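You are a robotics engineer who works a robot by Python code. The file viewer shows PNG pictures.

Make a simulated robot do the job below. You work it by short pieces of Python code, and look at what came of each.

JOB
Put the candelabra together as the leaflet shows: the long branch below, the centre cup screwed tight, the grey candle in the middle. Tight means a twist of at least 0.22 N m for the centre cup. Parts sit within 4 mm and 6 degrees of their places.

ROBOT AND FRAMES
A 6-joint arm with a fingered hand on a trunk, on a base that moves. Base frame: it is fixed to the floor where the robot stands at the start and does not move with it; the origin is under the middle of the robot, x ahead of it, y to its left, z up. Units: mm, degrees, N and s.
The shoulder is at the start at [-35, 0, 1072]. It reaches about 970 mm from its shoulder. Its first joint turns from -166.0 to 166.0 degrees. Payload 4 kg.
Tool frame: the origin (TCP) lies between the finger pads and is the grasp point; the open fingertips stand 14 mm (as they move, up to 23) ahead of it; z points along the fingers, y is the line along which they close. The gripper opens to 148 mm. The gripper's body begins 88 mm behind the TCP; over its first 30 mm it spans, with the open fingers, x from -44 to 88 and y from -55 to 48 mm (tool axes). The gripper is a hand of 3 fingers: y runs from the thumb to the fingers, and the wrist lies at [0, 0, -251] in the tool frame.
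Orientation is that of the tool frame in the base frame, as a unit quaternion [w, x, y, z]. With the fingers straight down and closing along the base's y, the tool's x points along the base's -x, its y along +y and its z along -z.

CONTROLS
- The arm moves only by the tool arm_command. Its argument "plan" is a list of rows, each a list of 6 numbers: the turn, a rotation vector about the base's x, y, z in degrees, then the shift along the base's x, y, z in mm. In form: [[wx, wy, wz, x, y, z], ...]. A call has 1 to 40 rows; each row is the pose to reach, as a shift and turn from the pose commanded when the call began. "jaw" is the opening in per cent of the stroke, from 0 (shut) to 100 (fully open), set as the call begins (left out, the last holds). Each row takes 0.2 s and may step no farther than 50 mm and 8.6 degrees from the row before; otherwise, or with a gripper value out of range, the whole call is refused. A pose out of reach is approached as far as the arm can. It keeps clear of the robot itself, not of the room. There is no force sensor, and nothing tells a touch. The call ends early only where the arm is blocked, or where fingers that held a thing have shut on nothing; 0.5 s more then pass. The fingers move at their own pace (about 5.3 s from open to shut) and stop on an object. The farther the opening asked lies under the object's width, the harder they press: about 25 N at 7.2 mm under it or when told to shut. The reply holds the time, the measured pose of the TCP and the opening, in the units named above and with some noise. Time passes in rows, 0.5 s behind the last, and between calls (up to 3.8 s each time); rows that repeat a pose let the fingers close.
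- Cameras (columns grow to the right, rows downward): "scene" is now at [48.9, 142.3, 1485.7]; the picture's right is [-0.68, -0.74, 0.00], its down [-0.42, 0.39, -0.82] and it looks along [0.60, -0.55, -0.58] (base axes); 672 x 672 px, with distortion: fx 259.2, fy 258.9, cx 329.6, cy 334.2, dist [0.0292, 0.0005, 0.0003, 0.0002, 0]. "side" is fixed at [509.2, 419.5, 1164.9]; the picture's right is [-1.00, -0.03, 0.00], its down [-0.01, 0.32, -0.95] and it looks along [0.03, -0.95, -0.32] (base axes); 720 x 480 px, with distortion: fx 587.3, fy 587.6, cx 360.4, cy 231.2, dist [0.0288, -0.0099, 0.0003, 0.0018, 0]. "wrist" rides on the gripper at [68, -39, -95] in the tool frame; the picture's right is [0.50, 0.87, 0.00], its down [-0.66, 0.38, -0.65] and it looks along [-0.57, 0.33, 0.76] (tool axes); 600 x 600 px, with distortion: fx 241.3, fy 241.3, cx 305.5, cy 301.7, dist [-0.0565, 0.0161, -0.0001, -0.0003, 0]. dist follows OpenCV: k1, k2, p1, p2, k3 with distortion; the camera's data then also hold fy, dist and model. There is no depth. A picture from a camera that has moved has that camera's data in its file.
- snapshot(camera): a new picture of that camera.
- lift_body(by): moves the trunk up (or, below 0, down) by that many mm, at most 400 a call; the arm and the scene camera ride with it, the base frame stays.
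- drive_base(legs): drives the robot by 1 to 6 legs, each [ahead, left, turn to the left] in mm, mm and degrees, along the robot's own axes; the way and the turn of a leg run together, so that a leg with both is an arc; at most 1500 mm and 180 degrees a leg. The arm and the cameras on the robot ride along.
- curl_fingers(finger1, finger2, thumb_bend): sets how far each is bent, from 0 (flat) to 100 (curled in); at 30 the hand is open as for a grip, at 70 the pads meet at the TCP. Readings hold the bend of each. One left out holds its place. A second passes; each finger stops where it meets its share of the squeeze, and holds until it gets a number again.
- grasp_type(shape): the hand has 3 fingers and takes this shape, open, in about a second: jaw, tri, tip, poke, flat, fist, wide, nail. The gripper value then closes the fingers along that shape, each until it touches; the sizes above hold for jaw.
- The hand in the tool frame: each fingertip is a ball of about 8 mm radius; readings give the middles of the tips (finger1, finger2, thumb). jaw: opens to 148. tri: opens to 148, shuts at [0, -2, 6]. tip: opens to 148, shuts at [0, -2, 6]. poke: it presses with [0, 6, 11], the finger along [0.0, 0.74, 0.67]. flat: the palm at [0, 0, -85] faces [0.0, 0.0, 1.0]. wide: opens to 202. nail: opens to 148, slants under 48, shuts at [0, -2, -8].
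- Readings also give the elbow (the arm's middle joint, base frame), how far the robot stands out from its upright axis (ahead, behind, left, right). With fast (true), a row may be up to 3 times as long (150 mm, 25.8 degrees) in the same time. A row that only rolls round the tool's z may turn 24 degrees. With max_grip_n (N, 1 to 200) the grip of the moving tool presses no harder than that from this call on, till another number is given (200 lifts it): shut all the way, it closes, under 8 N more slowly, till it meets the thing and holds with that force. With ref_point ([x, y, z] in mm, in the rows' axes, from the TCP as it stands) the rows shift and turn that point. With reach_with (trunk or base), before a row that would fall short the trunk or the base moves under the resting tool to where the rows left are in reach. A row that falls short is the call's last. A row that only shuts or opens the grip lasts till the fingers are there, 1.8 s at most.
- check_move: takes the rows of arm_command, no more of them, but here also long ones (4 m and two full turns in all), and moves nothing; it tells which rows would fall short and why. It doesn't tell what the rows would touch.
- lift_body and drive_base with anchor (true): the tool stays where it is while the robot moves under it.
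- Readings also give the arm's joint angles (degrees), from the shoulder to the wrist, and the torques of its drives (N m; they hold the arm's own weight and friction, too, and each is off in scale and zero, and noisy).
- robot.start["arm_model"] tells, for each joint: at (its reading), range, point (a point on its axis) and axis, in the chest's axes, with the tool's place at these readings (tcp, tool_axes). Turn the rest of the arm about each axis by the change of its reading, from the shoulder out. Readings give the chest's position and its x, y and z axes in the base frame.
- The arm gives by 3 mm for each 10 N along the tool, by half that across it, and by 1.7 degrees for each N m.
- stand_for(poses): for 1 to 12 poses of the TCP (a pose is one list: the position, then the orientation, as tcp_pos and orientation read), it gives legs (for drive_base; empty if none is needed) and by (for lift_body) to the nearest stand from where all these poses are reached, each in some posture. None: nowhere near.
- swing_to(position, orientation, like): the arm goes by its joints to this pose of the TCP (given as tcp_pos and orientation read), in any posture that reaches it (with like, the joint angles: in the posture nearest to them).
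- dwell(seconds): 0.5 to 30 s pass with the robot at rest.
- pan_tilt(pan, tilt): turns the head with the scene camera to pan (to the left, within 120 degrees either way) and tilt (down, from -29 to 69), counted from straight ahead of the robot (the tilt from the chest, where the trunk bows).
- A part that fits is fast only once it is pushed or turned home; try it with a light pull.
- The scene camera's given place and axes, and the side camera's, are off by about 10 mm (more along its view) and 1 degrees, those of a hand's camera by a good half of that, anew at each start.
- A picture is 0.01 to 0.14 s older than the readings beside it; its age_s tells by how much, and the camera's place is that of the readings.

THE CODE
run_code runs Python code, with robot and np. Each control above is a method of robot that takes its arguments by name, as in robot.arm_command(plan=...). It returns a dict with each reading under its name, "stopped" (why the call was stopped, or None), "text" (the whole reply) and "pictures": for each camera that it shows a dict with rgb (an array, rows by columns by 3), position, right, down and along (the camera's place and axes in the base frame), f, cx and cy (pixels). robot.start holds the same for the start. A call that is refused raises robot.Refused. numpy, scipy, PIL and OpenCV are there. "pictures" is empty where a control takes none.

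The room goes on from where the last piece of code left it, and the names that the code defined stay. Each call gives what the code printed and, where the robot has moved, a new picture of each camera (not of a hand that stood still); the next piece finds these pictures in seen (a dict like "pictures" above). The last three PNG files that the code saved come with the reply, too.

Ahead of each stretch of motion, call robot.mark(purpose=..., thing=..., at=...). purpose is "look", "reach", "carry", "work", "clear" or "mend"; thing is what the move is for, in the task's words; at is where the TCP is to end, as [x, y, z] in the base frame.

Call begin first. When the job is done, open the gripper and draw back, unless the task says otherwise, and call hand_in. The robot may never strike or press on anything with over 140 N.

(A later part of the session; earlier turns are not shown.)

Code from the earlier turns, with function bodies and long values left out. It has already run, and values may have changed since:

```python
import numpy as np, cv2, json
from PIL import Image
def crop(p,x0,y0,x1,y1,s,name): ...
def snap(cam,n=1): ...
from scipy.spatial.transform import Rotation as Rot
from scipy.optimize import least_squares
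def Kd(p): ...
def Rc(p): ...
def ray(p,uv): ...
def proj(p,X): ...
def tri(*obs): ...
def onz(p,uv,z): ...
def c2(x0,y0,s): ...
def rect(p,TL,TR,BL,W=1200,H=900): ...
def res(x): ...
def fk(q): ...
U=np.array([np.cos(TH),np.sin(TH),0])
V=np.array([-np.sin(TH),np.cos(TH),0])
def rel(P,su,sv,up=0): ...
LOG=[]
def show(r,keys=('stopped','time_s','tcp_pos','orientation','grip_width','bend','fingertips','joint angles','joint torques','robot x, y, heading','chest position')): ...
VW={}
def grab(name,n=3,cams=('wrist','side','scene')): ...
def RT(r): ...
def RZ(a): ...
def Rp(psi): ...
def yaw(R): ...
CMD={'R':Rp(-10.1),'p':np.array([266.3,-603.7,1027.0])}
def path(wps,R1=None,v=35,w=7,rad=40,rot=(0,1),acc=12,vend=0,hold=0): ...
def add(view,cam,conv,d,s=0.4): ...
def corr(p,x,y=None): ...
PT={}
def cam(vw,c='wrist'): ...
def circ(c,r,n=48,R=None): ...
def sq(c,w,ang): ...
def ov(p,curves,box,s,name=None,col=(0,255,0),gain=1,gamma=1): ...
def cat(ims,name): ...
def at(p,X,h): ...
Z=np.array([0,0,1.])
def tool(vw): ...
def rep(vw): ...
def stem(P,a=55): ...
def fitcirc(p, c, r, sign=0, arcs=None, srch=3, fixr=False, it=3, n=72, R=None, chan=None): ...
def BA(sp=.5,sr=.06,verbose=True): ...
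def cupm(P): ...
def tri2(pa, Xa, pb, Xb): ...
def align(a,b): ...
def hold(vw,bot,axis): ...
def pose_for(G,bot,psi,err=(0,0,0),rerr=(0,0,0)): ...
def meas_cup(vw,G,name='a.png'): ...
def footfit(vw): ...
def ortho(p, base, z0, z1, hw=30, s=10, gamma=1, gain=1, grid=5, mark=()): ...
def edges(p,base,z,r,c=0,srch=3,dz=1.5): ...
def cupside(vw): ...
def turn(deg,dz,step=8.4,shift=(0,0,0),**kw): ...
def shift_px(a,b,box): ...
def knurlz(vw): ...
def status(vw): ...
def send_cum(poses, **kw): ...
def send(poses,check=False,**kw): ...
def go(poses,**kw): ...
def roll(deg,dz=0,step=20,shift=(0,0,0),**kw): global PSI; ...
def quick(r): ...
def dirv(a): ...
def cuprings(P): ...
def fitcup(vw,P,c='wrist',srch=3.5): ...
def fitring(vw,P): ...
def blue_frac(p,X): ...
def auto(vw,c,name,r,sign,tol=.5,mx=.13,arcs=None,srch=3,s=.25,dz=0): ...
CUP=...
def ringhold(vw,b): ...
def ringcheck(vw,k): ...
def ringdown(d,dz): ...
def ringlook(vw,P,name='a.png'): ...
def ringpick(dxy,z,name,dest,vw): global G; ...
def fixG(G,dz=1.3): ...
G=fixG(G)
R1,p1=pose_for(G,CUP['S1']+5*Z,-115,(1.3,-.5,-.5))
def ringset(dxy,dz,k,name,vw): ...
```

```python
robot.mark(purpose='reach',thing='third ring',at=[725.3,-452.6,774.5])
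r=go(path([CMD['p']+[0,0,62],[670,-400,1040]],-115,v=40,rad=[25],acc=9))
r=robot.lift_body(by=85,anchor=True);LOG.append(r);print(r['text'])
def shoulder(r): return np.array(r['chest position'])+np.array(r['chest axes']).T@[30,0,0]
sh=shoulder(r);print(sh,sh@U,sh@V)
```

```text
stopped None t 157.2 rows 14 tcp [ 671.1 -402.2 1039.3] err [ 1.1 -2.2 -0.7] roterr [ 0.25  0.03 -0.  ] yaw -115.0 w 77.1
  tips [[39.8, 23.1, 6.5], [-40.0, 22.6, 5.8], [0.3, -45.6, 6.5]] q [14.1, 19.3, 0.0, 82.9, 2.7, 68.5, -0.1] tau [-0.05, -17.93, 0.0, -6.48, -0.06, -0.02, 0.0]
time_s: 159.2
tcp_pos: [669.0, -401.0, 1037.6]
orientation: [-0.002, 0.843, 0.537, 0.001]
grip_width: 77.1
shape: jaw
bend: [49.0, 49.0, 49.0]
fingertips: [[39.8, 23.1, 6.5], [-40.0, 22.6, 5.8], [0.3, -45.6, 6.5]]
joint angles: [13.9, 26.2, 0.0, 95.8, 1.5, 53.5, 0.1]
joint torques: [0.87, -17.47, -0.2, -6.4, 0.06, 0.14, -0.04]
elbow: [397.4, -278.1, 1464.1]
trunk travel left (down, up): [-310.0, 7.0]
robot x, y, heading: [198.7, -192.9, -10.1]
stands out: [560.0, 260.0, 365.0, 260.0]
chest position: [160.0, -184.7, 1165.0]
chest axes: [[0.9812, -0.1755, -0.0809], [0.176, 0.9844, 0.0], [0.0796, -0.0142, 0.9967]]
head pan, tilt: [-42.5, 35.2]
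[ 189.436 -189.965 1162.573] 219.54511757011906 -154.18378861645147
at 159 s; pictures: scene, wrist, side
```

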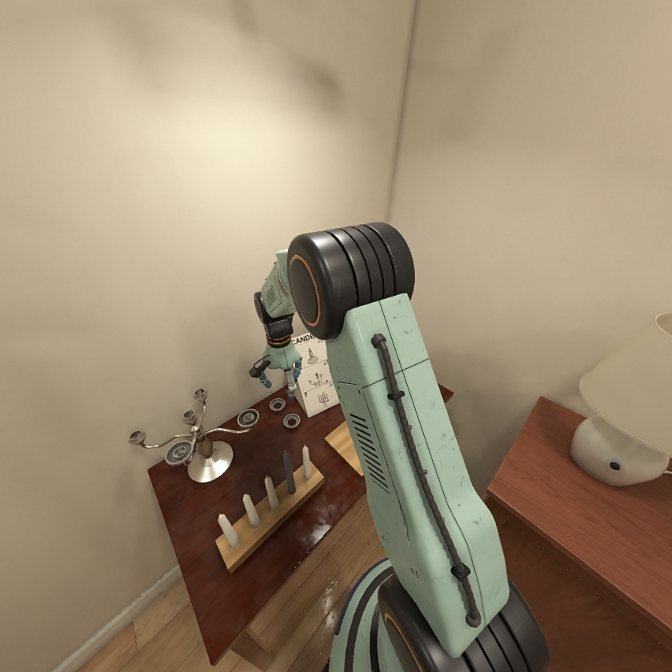

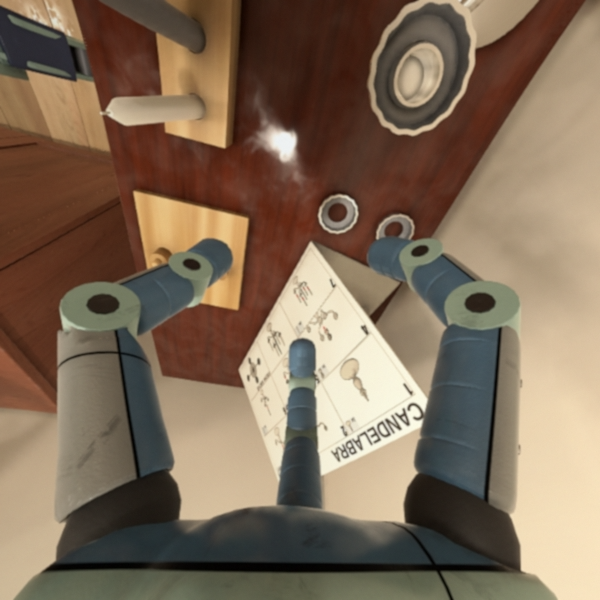

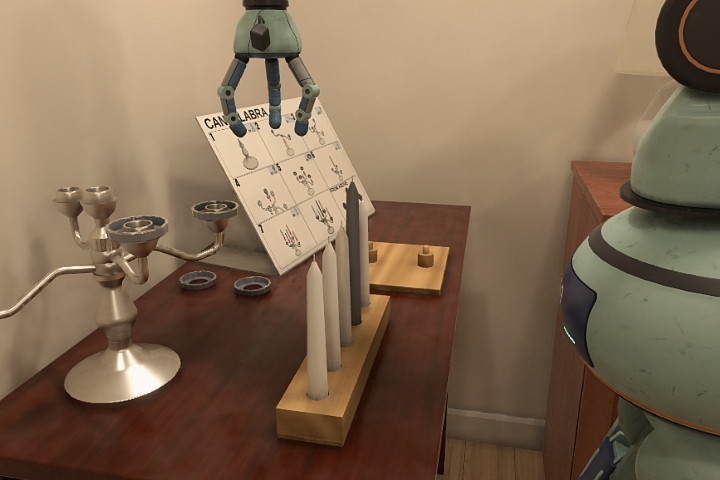

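```python
dv=70*U+39*V
tests={'L1 candle':CUP['L1']+150*Z,'S2 candle':CUP['S2']+150*Z,'grey in':CUP['C']+190*Z,'ring1':[821,-473,774],'grey':[552,-279,925],'c3':[562,-223,890],'c2':[572,-168,890],'c1':[582,-113,890],'c3 up':[562,-223,1130]}
ok=True
for k,P in tests.items():
    c=send([(Rp(-100),np.array(P)-dv)],check=True);print(k,c[:110]);ok&=c.startswith('every')
if ok:
    r=robot.drive_base(legs=[[70,39,0]]);LOG.append(r);show(r);sh=shoulder(r);print(sh,sh@U,sh@V)
    v=grab('53');print(tool('53')[1],yaw(tool('53')[0]))
```

```text
L1 candle every row is in reach
S2 candle every row is in reach
grey in every row is in reach
ring1 every row is in reach
grey every row is in reach
c3 every row is in reach
c2 every row is in reach
c1 every row is in reach
c3 up every row is in reach
stopped : stopped in leg 1: the robot was blocked (the scanner: something stands in the base's way); the commanded pose is now the measured one
time_s : 163.2
tcp_pos : [732.2, -380.7, 1040.5]
orientation : [-0.002, 0.843, 0.537, 0.001]
grip_width : 77.1
bend : [49.0, 49.0, 49.0]
fingertips : [[39.8, 23.1, 6.5], [-40.0, 22.6, 5.8], [0.3, -45.6, 6.5]]
joint angles : [13.9, 26.2, 0.0, 95.7, 1.5, 53.6, 0.1]
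joint torques : [0.42, -17.29, -0.21, -6.0, 0.03, 0.06, 0.02]
robot x, y, heading : [263.6, -176.0, -10.0]
chest position : [223.6, -164.4, 1165.6]
[ 253.033 -169.665 1163.161] 278.6508782317978 -123.14868807521988
[ 734.49300042 -379.9741247  1039.47765647] -115.02568608268176
at 163 s; pictures: scene, wrist, side
```

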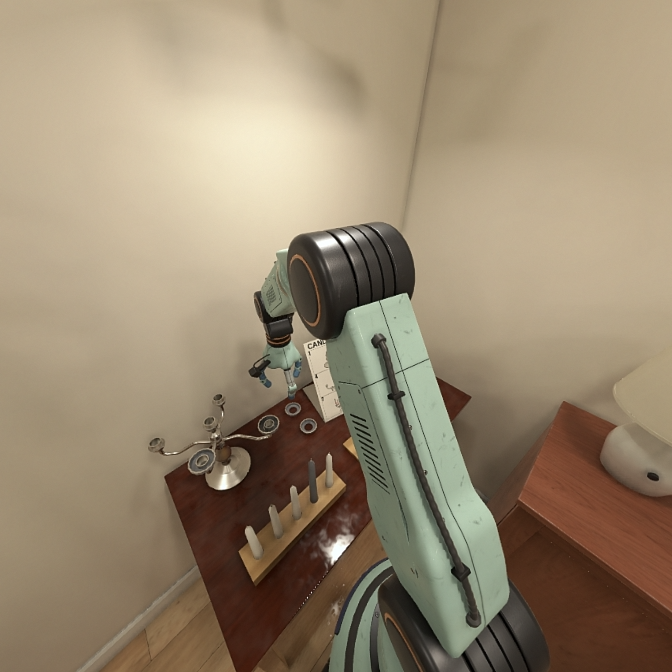

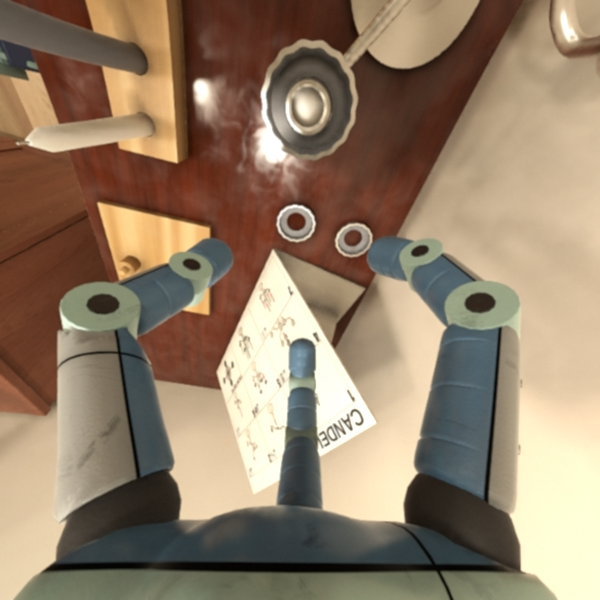

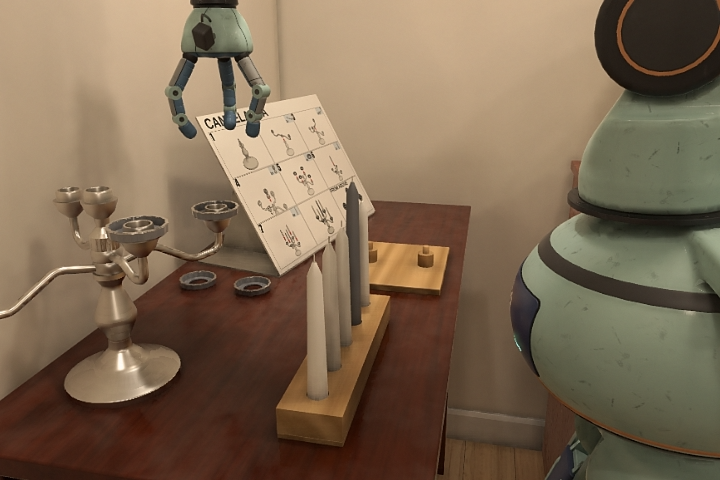

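```python
CMD['p']=np.array([733.0,-380.3,1040.0]);CMD['R']=Rot.from_rotvec([.15,.03,0],degrees=True).as_matrix()@Rp(-115)
for k,P in tests.items(): print(k,send([(Rp(-100),np.array(P,float))],check=True)[:110])
for h in (160,170,180,200): print(h,send([(Rp(-100),CUP['L1']+h*Z)],check=True)[:70])
print('table',shift_px(VW['42']['side'],VW['53']['side'],(425,300,470,470)),'block',shift_px(VW['42']['side'],VW['53']['side'],(270,380,355,450)),'foot',shift_px(VW['42']['side'],VW['53']['side'],(60,345,190,410)),'arm',shift_px(VW['42']['side'],VW['53']['side'],(0,262,70,328)))
crop(VW['26']['wrist'],410,130,600,230,5,'a.png')
for uv in [(430,168),(500,176),(590,186)]: X=onz(cam('26'),uv,0);print(X.round(),X@U)
for k in('ring2','ring1'): print(k,fitcirc(cam('53'),PT[k],30,1,srch=4))
print(fitcup('53',CUP['L2']))
```

```text
L1 candle every row is in reach
S2 candle every row is in reach
grey in every row is in reach
ring1 every row is in reach
grey every row is in reach
c3 every row is in reach
c2 every row is in reach
c1 every row is in reach
c3 up every row is in reach
160 every row is in reach
170 every row is in reach
180 every row is in reach
200 every row is in reach
table (array([ 0.02, -0.07], dtype=float32), 0.66) block (array([-0.04,  0.04], dtype=float32), 0.97) foot (array([0.06, 0.09], dtype=float32), 0.92) arm (array([-0.11, -0.15], dtype=float32), 0.99)
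[1048.  339.    0.] 973.3644258748892
[1099.  662.    0.] 967.545175851661
[1172. 1107.    0.] 962.1652899807084
ring2 (array([ 725.8 , -452.35,  771.44]), np.float64(30.43), 0.23)
ring1 (array([ 821.61, -472.85,  771.43]), np.float64(30.41), 0.2)
(array([ 730.24, -302.39,  945.3 ]), np.float64(10.87), 0.15)
at 163 s; pictures: scene, wrist, side, a.png
```

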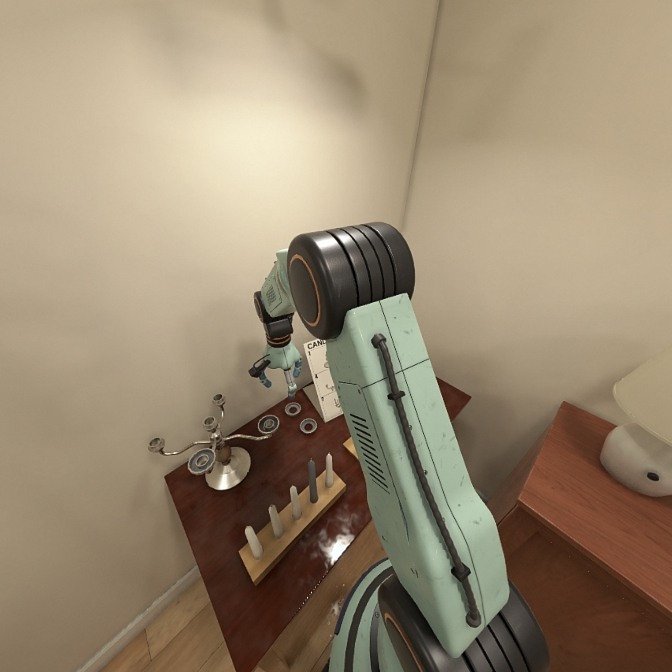

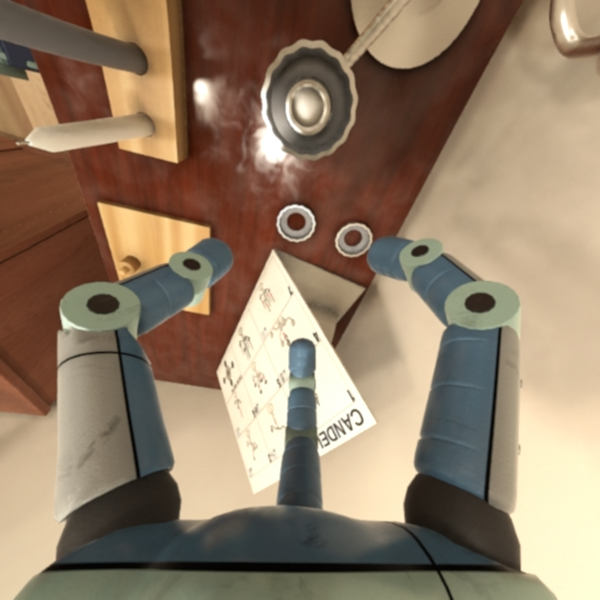

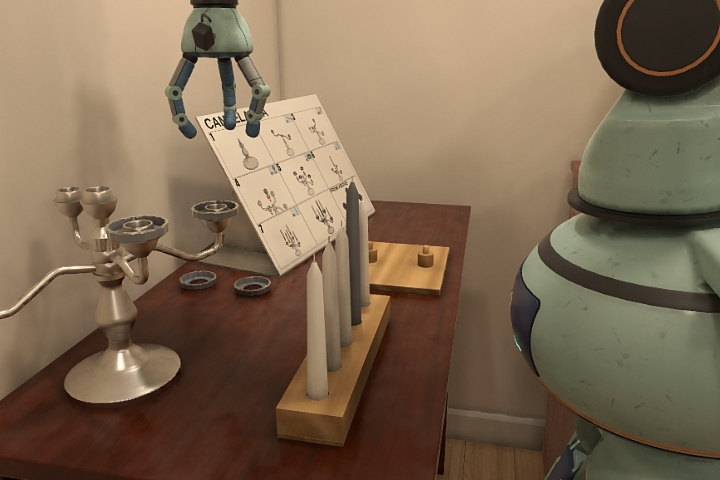

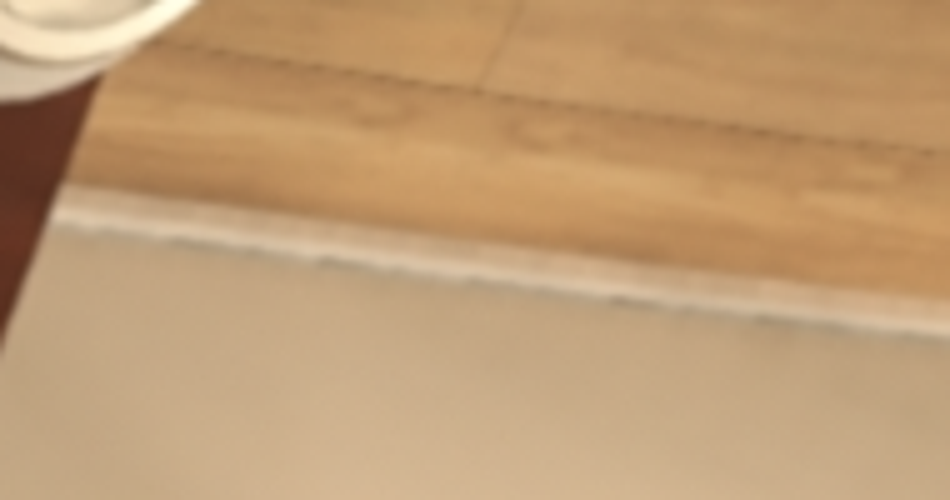

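```python
def floorview(p,v0,v1,u0=920,u1=1140,s=3):
    uu,vv=np.meshgrid(np.arange(u0,u1,1/s),np.linspace(v1,v0,170))
    X=uu[...,None]*U+vv[...,None]*V;m=proj(p,X.reshape(-1,3)).reshape(*uu.shape,2).astype(np.float32)
    im=np.clip(cv2.remap(np.asarray(p['rgb'],np.float32),m[...,0],m[...,1],cv2.INTER_CUBIC),0,255).astype(np.uint8)
    for u in range(u0,u1,20): x=int((u-u0)*s);cv2.line(im,(x,0),(x,12),(0,255,0));cv2.line(im,(x,160),(x,170),(0,255,0));cv2.putText(im,str(u),(x+2,24),0,.4,(0,255,0))
    print((p['position']@U).round(),p['position'][2].round());return im
ims=[floorview(cam(k,c),v0,v1) for k,c,v0,v1 in(('26','wrist',550,900),('6','wrist',380,800),('27','wrist',620,900),('30','wrist',620,800),('0','scene',150,800),('1','scene',450,800))]
cat([np.vstack(ims[:3]),np.vstack(ims[3:])],'a.png')
t=tool('49')[1];Image.fromarray(ortho(cam('49','side'),t,t[2]-30,t[2]+360,130,3,mark=(50,))).save('b.png')
t=tool('17')[1];Image.fromarray(ortho(cam('17','side'),t,t[2]-30,t[2]+360,130,3,mark=(50,))).save('c.png')
```

```text
765.0 1092.0
776.0 1095.0
925.0 1091.0
916.0 1093.0
20.0 1485.0
274.0 1485.0
at 163 s; pictures: a.png, b.png, c.png
```

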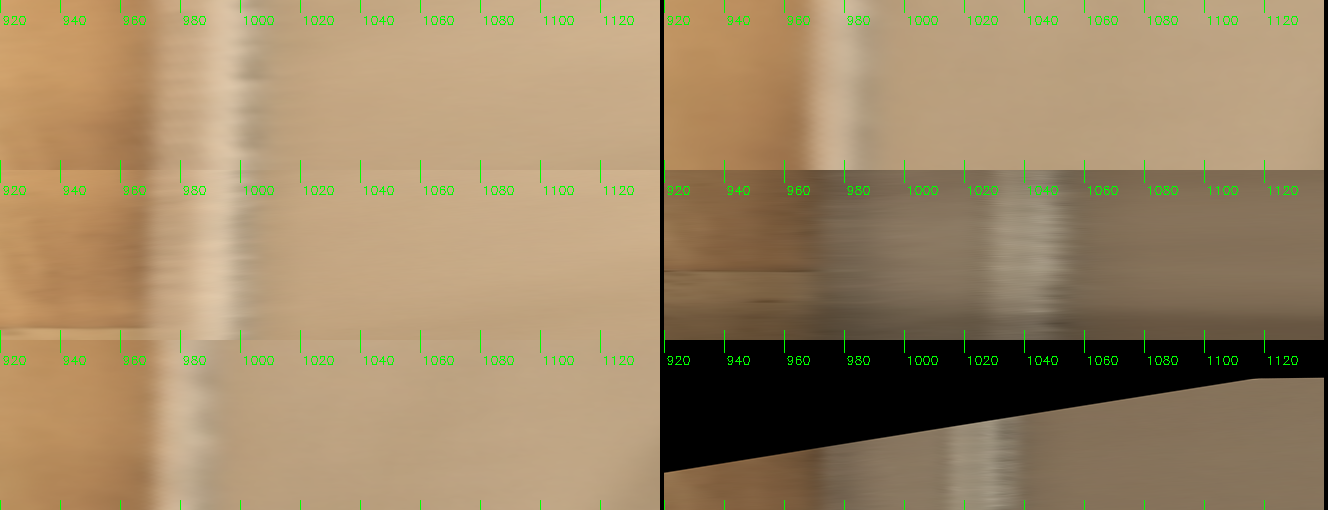

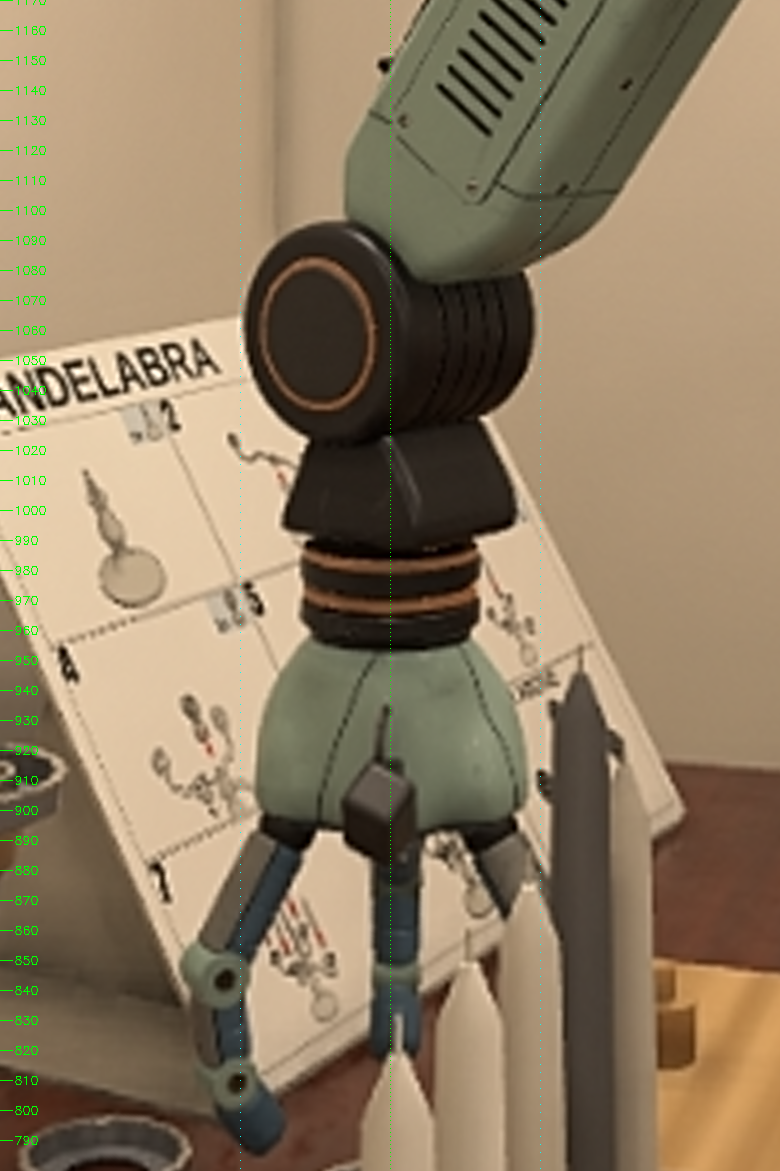

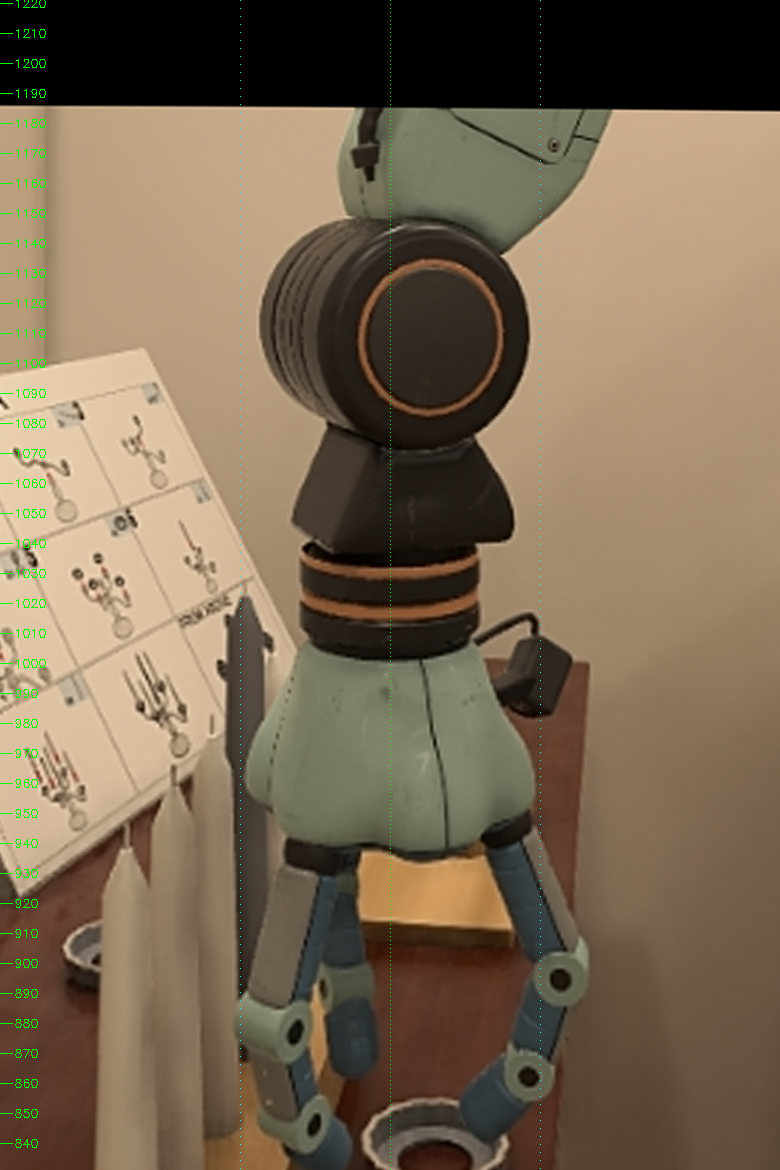

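```python
robot.mark(purpose='reach',thing='third ring',at=[725.3,-452.6,774.5])
H=np.array([725.0,-451.6,0])
r=go(path([H+[0,4,1005],H+835*Z],-82,v=34,rad=[45],acc=8,rot=(0,.5),hold=1))
a,b=ringlook('54',PT['ring2'])
crop(VW['54']['side'],160,100,330,310,5,'b.png')
```

```text
stopped None t 166.8 rows 16 tcp [ 725.1 -452.2  835.2] err [ 0.1 -0.6  0.2] roterr [ 0.09 -0.08  0.03] yaw -82.0 w 77.4
  tips [[39.8, 23.1, 6.5], [-40.0, 22.6, 5.8], [0.3, -45.6, 6.5]] q [20.6, 49.9, 0.0, 91.8, 3.2, 34.0, -41.2] tau [0.87, -21.98, -0.42, -4.49, 0.04, -0.02, 0.0]
54 cam-tcp [ 727.  -451.6  834.9] minus cmd [ 2.  -0.  -0.1] rot [ 0.08 -0.1  -0.07] read-cmd [ 0.1 -0.6  0.2]
(array([ 726.1 , -452.87,  771.44]), 30, 0.29) (array([ 726.07, -452.89,  762.14]), np.float64(15.26), 0.05) ring-tool [ -0.9  -1.2 -63.5]
a.png (210, 154, 390, 334) 4
at 167 s; pictures: scene, wrist, side, a.png, b.png
```

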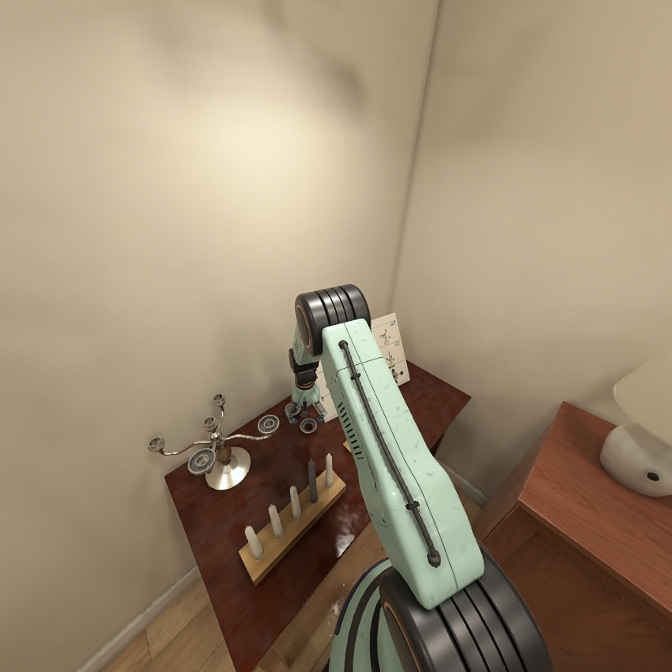

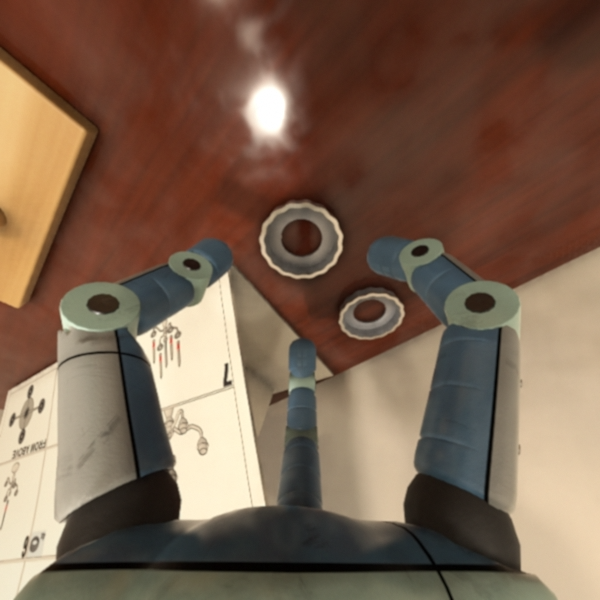

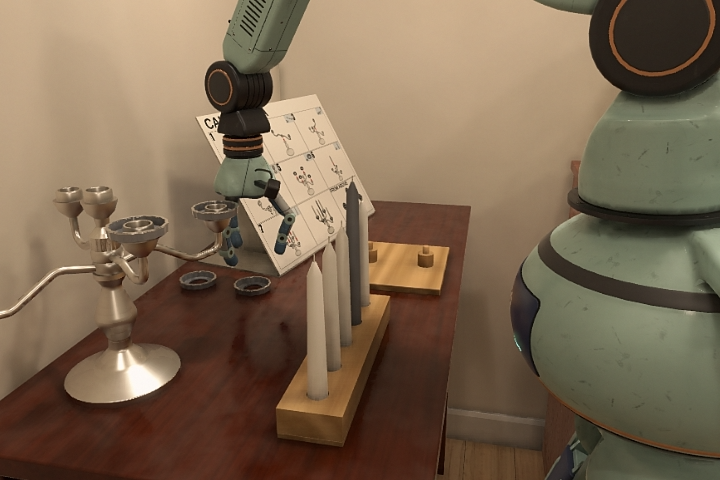

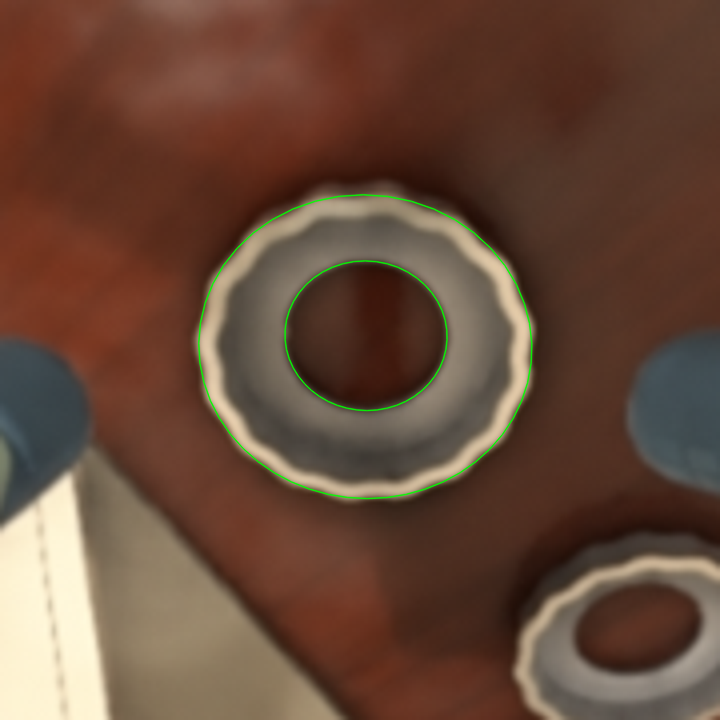

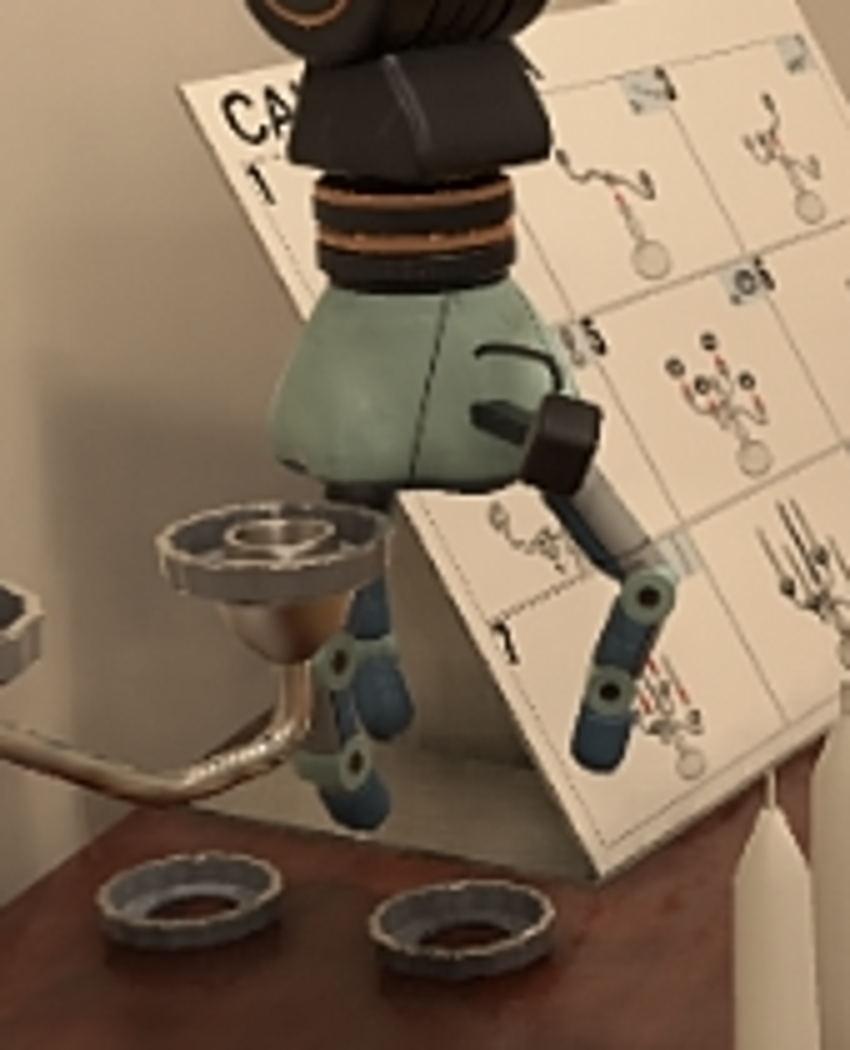

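```python
def ringpick(dxy,z,name,dest,vw):
    global G
    p=CMD['p']+[dxy[0],dxy[1],0];p[2]=z
    r=go(path([p],v=14,acc=4));grab(vw+'a',1,('wrist',));rep(vw+'a')
    zz=(tool(vw+'a')[1][2]+r['tcp_pos'][2])/2
    r=send([(CMD['R'],CMD['p']+[0,0,np.clip(774.8-zz,-1.5,1)*.7])]*5,jaw=0)
    if not 46<r['grip_width']<64: raise RuntimeError('grip')
    robot.mark(purpose='carry',thing=name,at=(CUP[dest]+3.5*Z).tolist())
    r=send(path([CMD['p']+[0,0,60]],v=20,acc=5))
    grab(vw);rep(vw);R,t=tool(vw);tp=np.array(r['fingertips'])[:,:2]
    c=least_squares(lambda x:np.linalg.norm(tp-x[:2],axis=1)-x[2],[0,0,34]).x
    a,b=fitring(vw,t+R@[c[0],c[1],3]);print(c.round(1),a,b,(a[0]-t).round(1));w=cam(vw);s=cam(vw,'side')
    cat([ov(w,[circ(a[0],30),circ(b[0],b[1])],at(w,a[0],100),3.5),ov(s,[circ(a[0],30)],at(s,a[0]+10*Z,50),6,gamma=.7)],'a.png')
    G=fixG(ringhold(vw,(a[0]+b[0])/2));print(G)
ringpick((-0.5,-0.7),774.8,'third ring','L1','55')
```

```text
stopped None t 169.0 rows 9 tcp [ 725.7 -453.3  775.3] err [ 1.2 -1.   0.5] roterr [ 0.09 -0.08  0.03] yaw -82.0 w 77.1
  tips [[39.8, 23.1, 6.5], [-40.0, 22.6, 5.8], [0.3, -45.6, 6.5]] q [20.6, 57.2, 0.0, 88.9, 3.6, 29.6, -41.7] tau [0.27, -21.67, -0.24, -3.97, 0.0, -0.08, -0.02]
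55a cam-tcp [ 726.6 -452.3  775.6] minus cmd [ 2.1 -0.   0.8] rot [ 0.09 -0.1  -0.06] read-cmd [ 1.2 -1.   0.5]
stopped None t 171.3 rows 5 tcp [ 725.9 -453.2  775.1] err [ 1.4 -0.9  0.8] roterr [ 0.09 -0.08  0.03] yaw -82.0 w 53.8
  tips [[30.2, 16.4, 4.8], [-29.9, 15.9, 5.1], [-0.5, -33.0, 5.3]] q [20.6, 57.3, 0.0, 88.8, 3.6, 29.6, -41.7] tau [0.87, -22.13, -0.37, -3.99, 0.04, 0.06, -0.05]
stopped None t 172.9 rows 6 tcp [ 725.7 -453.7  835.7] err [ 1.2 -1.4  1.4] roterr [ 0.09 -0.08  0.03] yaw -82.0 w 54.1
  tips [[30.2, 16.4, 4.8], [-29.9, 15.9, 5.1], [-0.5, -33.0, 5.3]] q [20.7, 49.9, 0.0, 91.7, 3.2, 34.1, -41.4] tau [0.78, -20.61, -1.04, -4.66, -0.01, 0.11, 0.01]
55 cam-tcp [ 727.3 -452.9  835. ] minus cmd [ 2.8 -0.6  0.6] rot [-0.01 -0.2  -0.11] read-cmd [ 1.2 -1.4  1.4]
[ 0.3  0.8 33.8] (array([ 728.96, -454.63,  831.98]), 30, 0.33) (array([ 728.76, -454.84,  822.68]), np.float64(15.57), 0.05) [ 1.7 -1.7 -3. ]
{'b': array([-1.14944752,  0.80487329, 13.50572791]), 'a': array([ 0.,  0., -1.])}
at 173 s; pictures: scene, wrist, side, a.png
```

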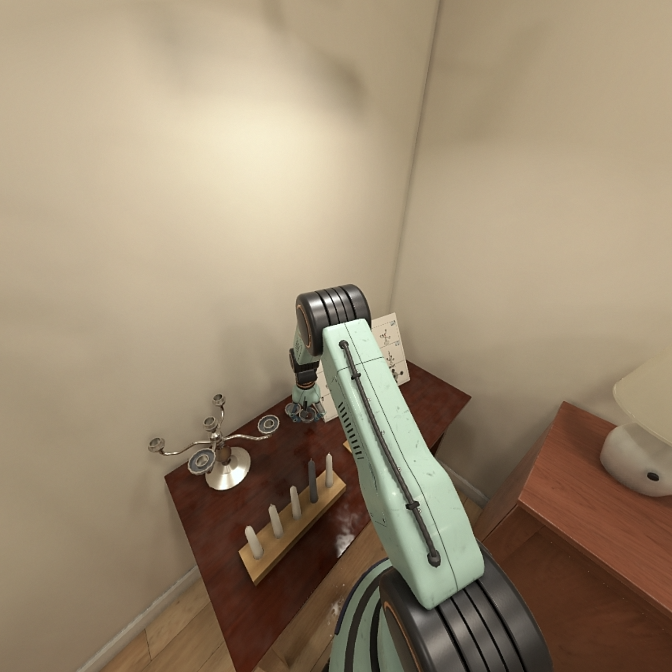

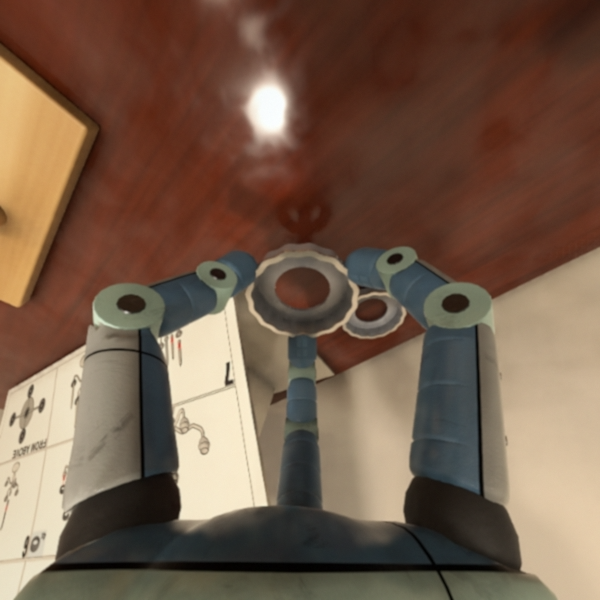

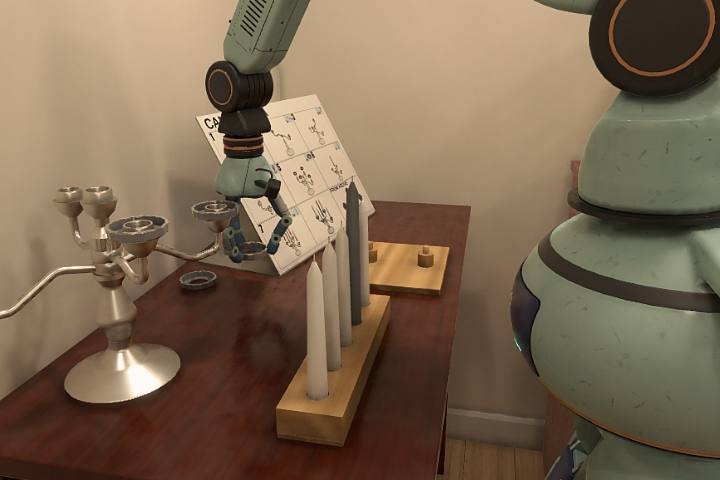

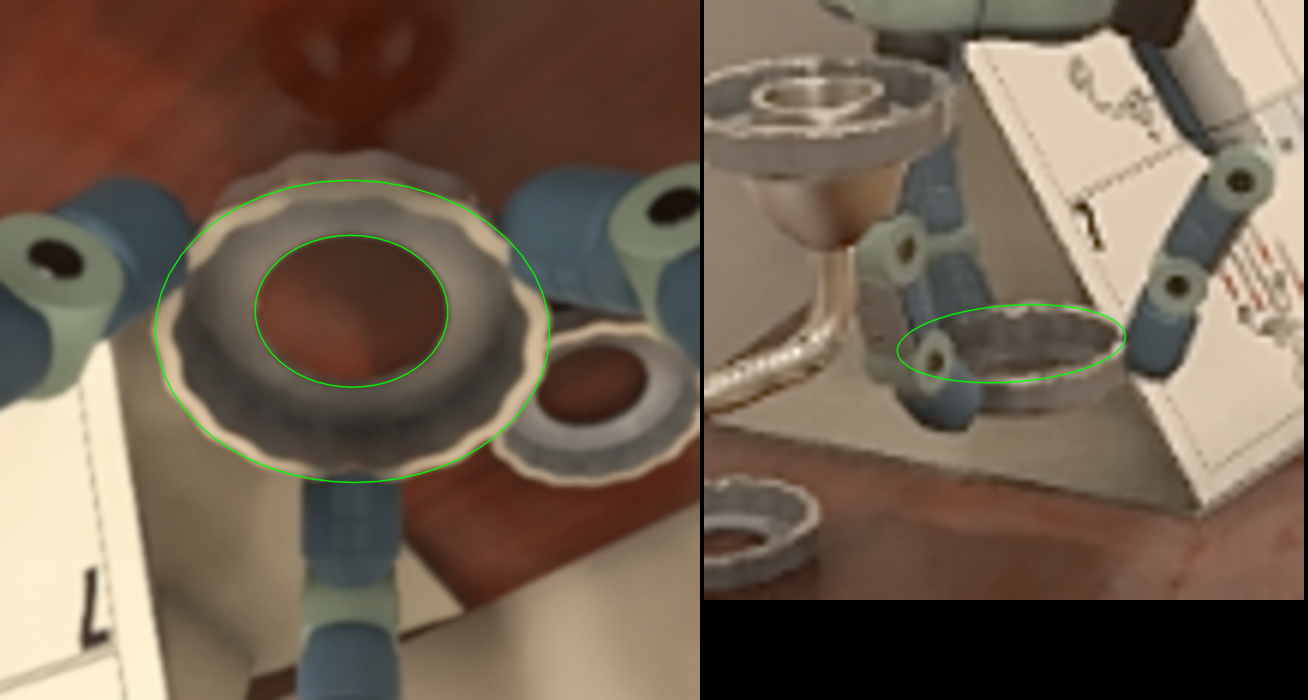

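```python
R1,p1=pose_for(G,CUP['L1']+5.5*Z,-100,(2.3,-.5,0))
r=go(path([[728,-445,1058],[p1[0]-14,p1[1]-4,1058],p1],R1,v=38,rad=[60,50],acc=7,rot=(.25,.7),hold=1))
v=grab('56');rep('56');d=ringcheck('56','L1')
```

```text
stopped None t 178.2 rows 25 tcp [923.1 -86.3 964.4] err [-0.6 -0.4  0.1] roterr [-0.    0.    0.18] yaw -99.8 w 54.1
  tips [[30.2, 16.4, 4.8], [-29.9, 15.9, 5.1], [-0.5, -33.0, 5.3]] q [-17.4, 55.7, 0.0, 53.1, -1.7, 66.8, 17.7] tau [-0.91, -23.69, -0.05, -7.05, 0.04, 0.09, 0.05]
56 cam-tcp [924.5 -85.7 964.9] minus cmd [0.8 0.2 0.6] rot [-0.19 -0.02  0.13] read-cmd [-0.6 -0.4  0.1]
ring [925.1 -87.1 951.4] hole fit (array([924.49, -85.84, 953.85]), 15.4, 0.21) cup fit (array([927.25, -90.65, 945.3 ]), 11.8, 0.3) cup-ring [ 2.76 -4.81 -8.55]
at 178 s; pictures: scene, wrist, side, a.png
```

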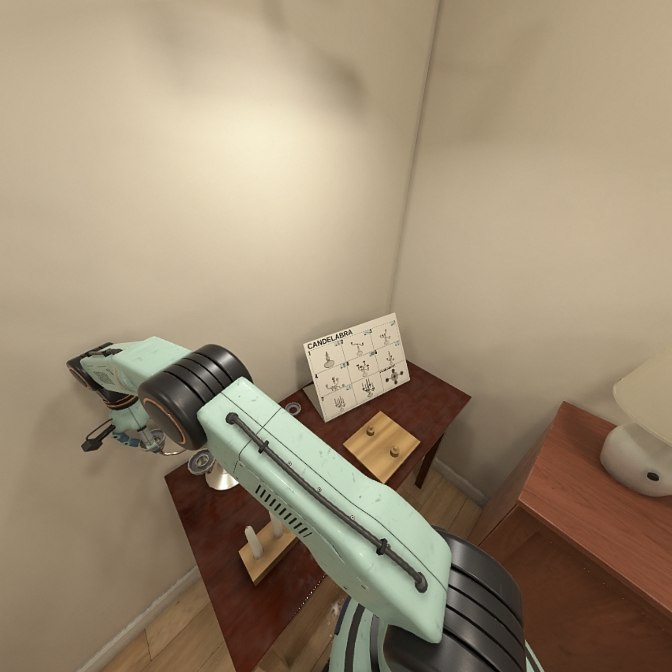

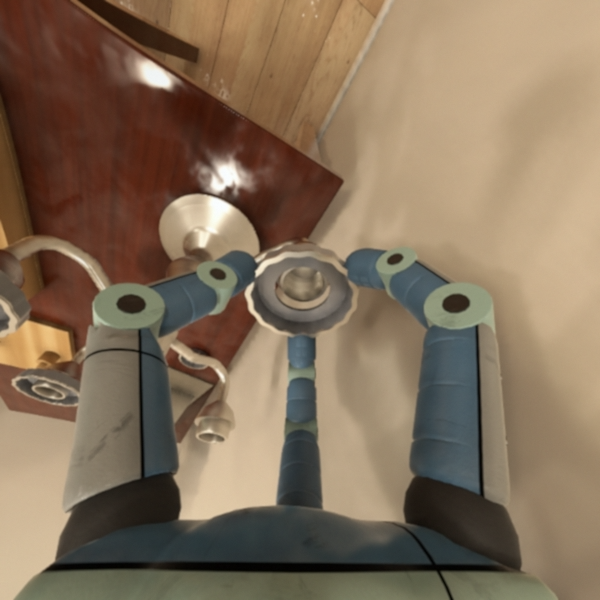

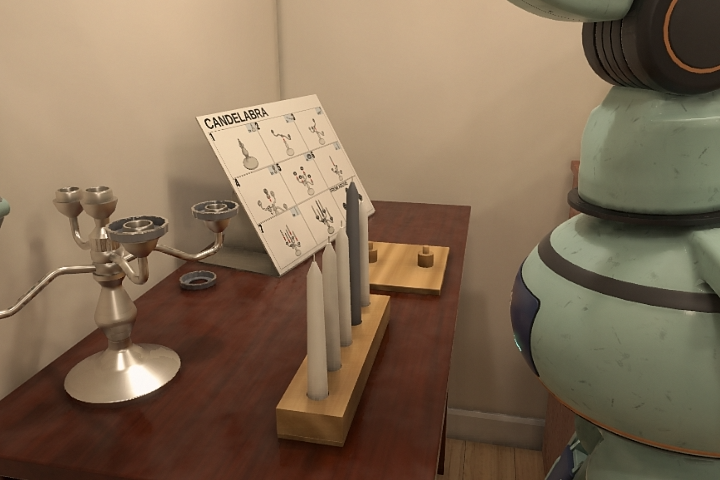

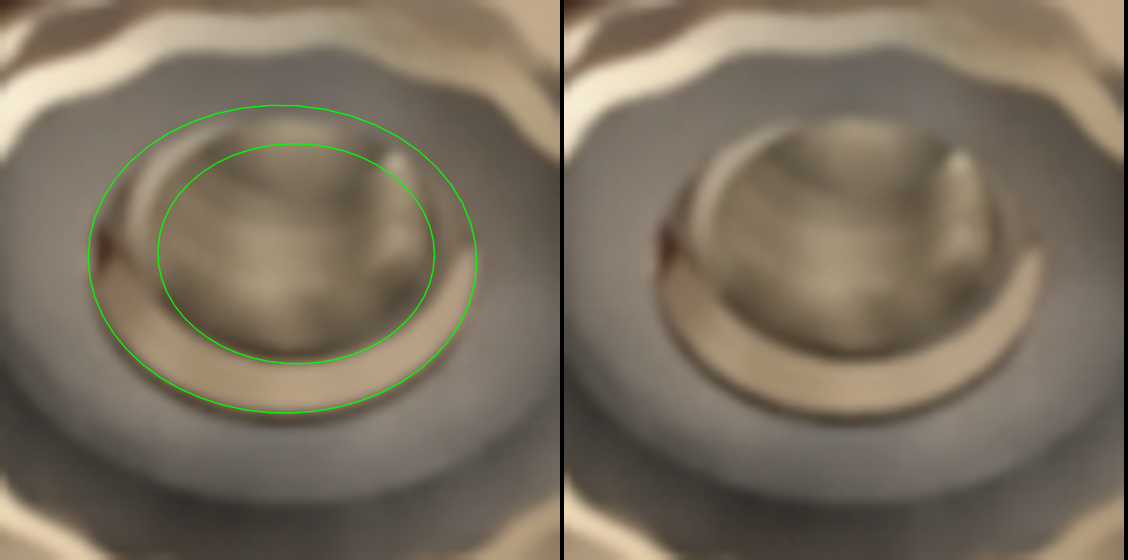

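```python
w=cam('56');c=fitcirc(w,CUP['L1'],13.9,-1,srch=2,fixr=True,arcs=[(230,360)]);print(c)
R,t=tool('56');d=c[0]-(t+R@G['b']);print(d)
assert np.abs(d[:2]).max()<2.2
r=ringdown(d[:2]*.85,17.0);grab('57');rep('57');d=ringcheck('57','L1')
```

```text
(array([926.24, -88.57, 945.3 ]), 13.9, 0.04)
[ 1.15605021 -1.51914989 -6.05463458]
stopped None t 179.8 rows 7 tcp [925.4 -86.  947.1] err [ 0.7  1.2 -0.2] roterr [-0.    0.    0.18] yaw -99.8 w 54.0
  tips [[30.2, 16.4, 4.8], [-29.9, 15.9, 5.1], [-0.5, -33.0, 5.3]] q [-17.3, 57.1, 0.0, 52.9, -1.7, 65.5, 17.7] tau [-0.7, -23.6, -0.24, -6.07, 0.06, -0.01, 0.0]
57 cam-tcp [926.3 -85.9 947.9] minus cmd [1.6 1.3 0.6] rot [-0.11 -0.01  0.18] read-cmd [ 0.7  1.2 -0.2]
ring [926.9 -87.2 934.4] hole fit (array([926.71, -87.21, 936.95]), 15.4, 0.18) cup fit (array([926.88, -88.38, 945.3 ]), 11.8, 0.09) cup-ring [ 0.17 -1.17  8.35]
at 180 s; pictures: scene, wrist, side, a.png
```

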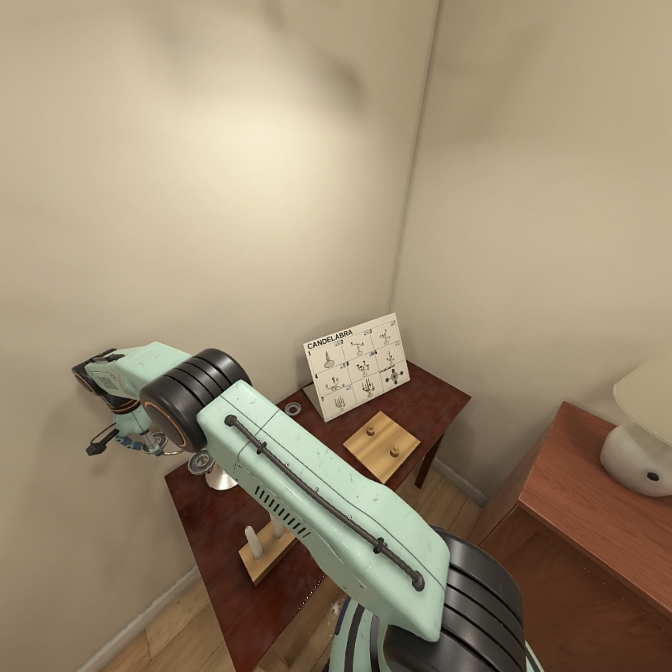

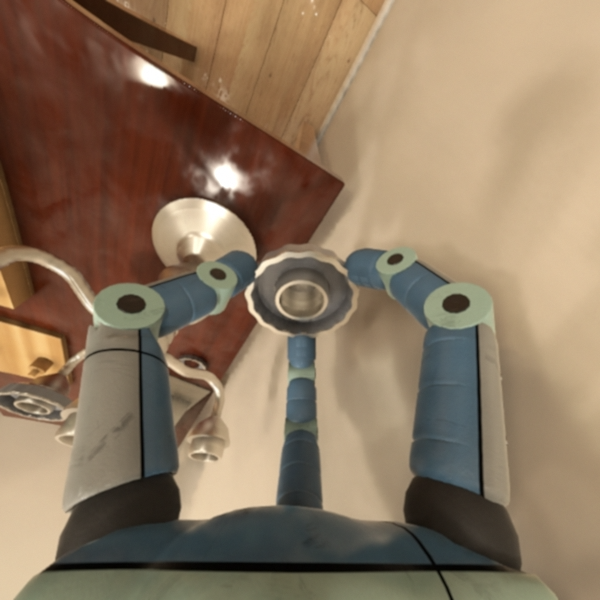

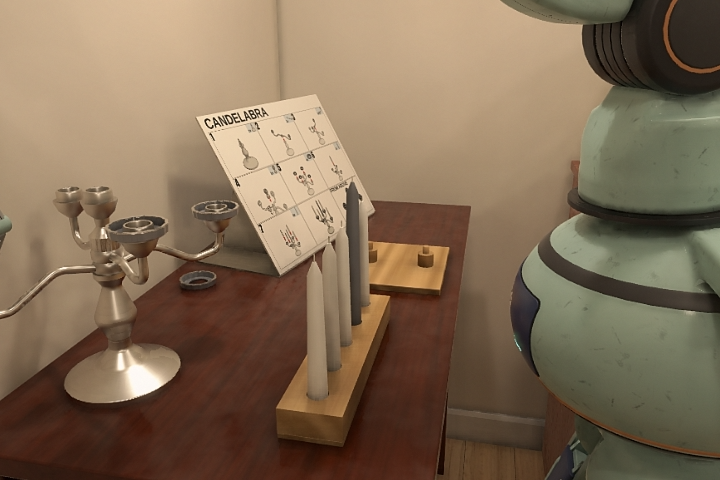

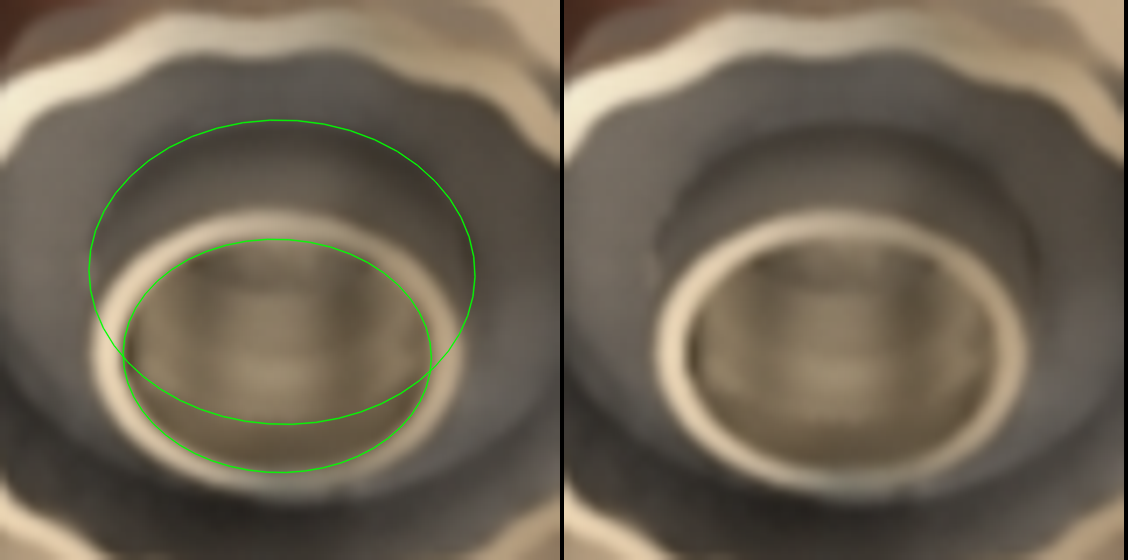

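```python
robot.mark(purpose='clear',thing='third ring',at=[920,-88,1050])
r=send([(CMD['R'],CMD['p'])],jaw=49);grab('58');w=cam('58');ov(w,[circ(CUP['L1'],30)],at(w,CUP['L1'],75),4,'b.png')
robot.mark(purpose='reach',thing='fourth ring',at=[821.4,-473,774.5])
H=np.array([820.0,-472.3,0])
r=go(path([CMD['p']+[-2,0,105],[870,-200,1052],H+[0,6,1045],H+830*Z],-82,v=40,rad=[55,50,60],acc=7,rot=(.4,.7),hold=1),jaw=52)
a,b=ringlook('59',PT['ring1'])
```

```text
stopped None t 181.0 rows 1 tcp [924.8 -87.3 947. ] err [ 0.1 -0.1 -0.3] roterr [-0.    0.    0.18] yaw -99.8 w 73.6
  tips [[38.1, 21.4, 5.2], [-38.0, 22.0, 5.2], [-0.1, -44.5, 5.3]] q [-17.3, 57.2, 0.0, 53.0, -1.7, 65.4, 17.7] tau [-0.64, -24.47, -0.49, -6.74, 0.02, 0.11, 0.0]
b.png (227, 226, 377, 376) 4
stopped None t 186.3 rows 25 tcp [ 821.9 -471.8  828.2] err [ 1.9  0.5 -1.8] roterr [-0.06 -0.25 -0.21] yaw -82.2 w 76.9
  tips [[40.5, 23.2, 6.3], [-39.7, 23.1, 6.5], [0.3, -46.6, 6.8]] q [17.8, 62.0, 0.0, 64.6, 2.0, 48.8, -37.1] tau [0.48, -23.97, -0.3, -5.59, -0.08, -0.04, 0.07]
59 cam-tcp [ 821.8 -471.8  828.7] minus cmd [ 1.8  0.5 -1.3] rot [-0.11 -0.14 -0.16] read-cmd [ 1.9  0.5 -1.8]
(array([ 820.32, -471.83,  771.43]), 30, 0.29) (array([ 820.31, -471.86,  762.13]), np.float64(15.21), 0.05) ring-tool [ -1.5  -0.  -57.3]
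a.png (211, 156, 391, 336) 4
at 186 s; pictures: scene, wrist, side, b.png, a.png
```

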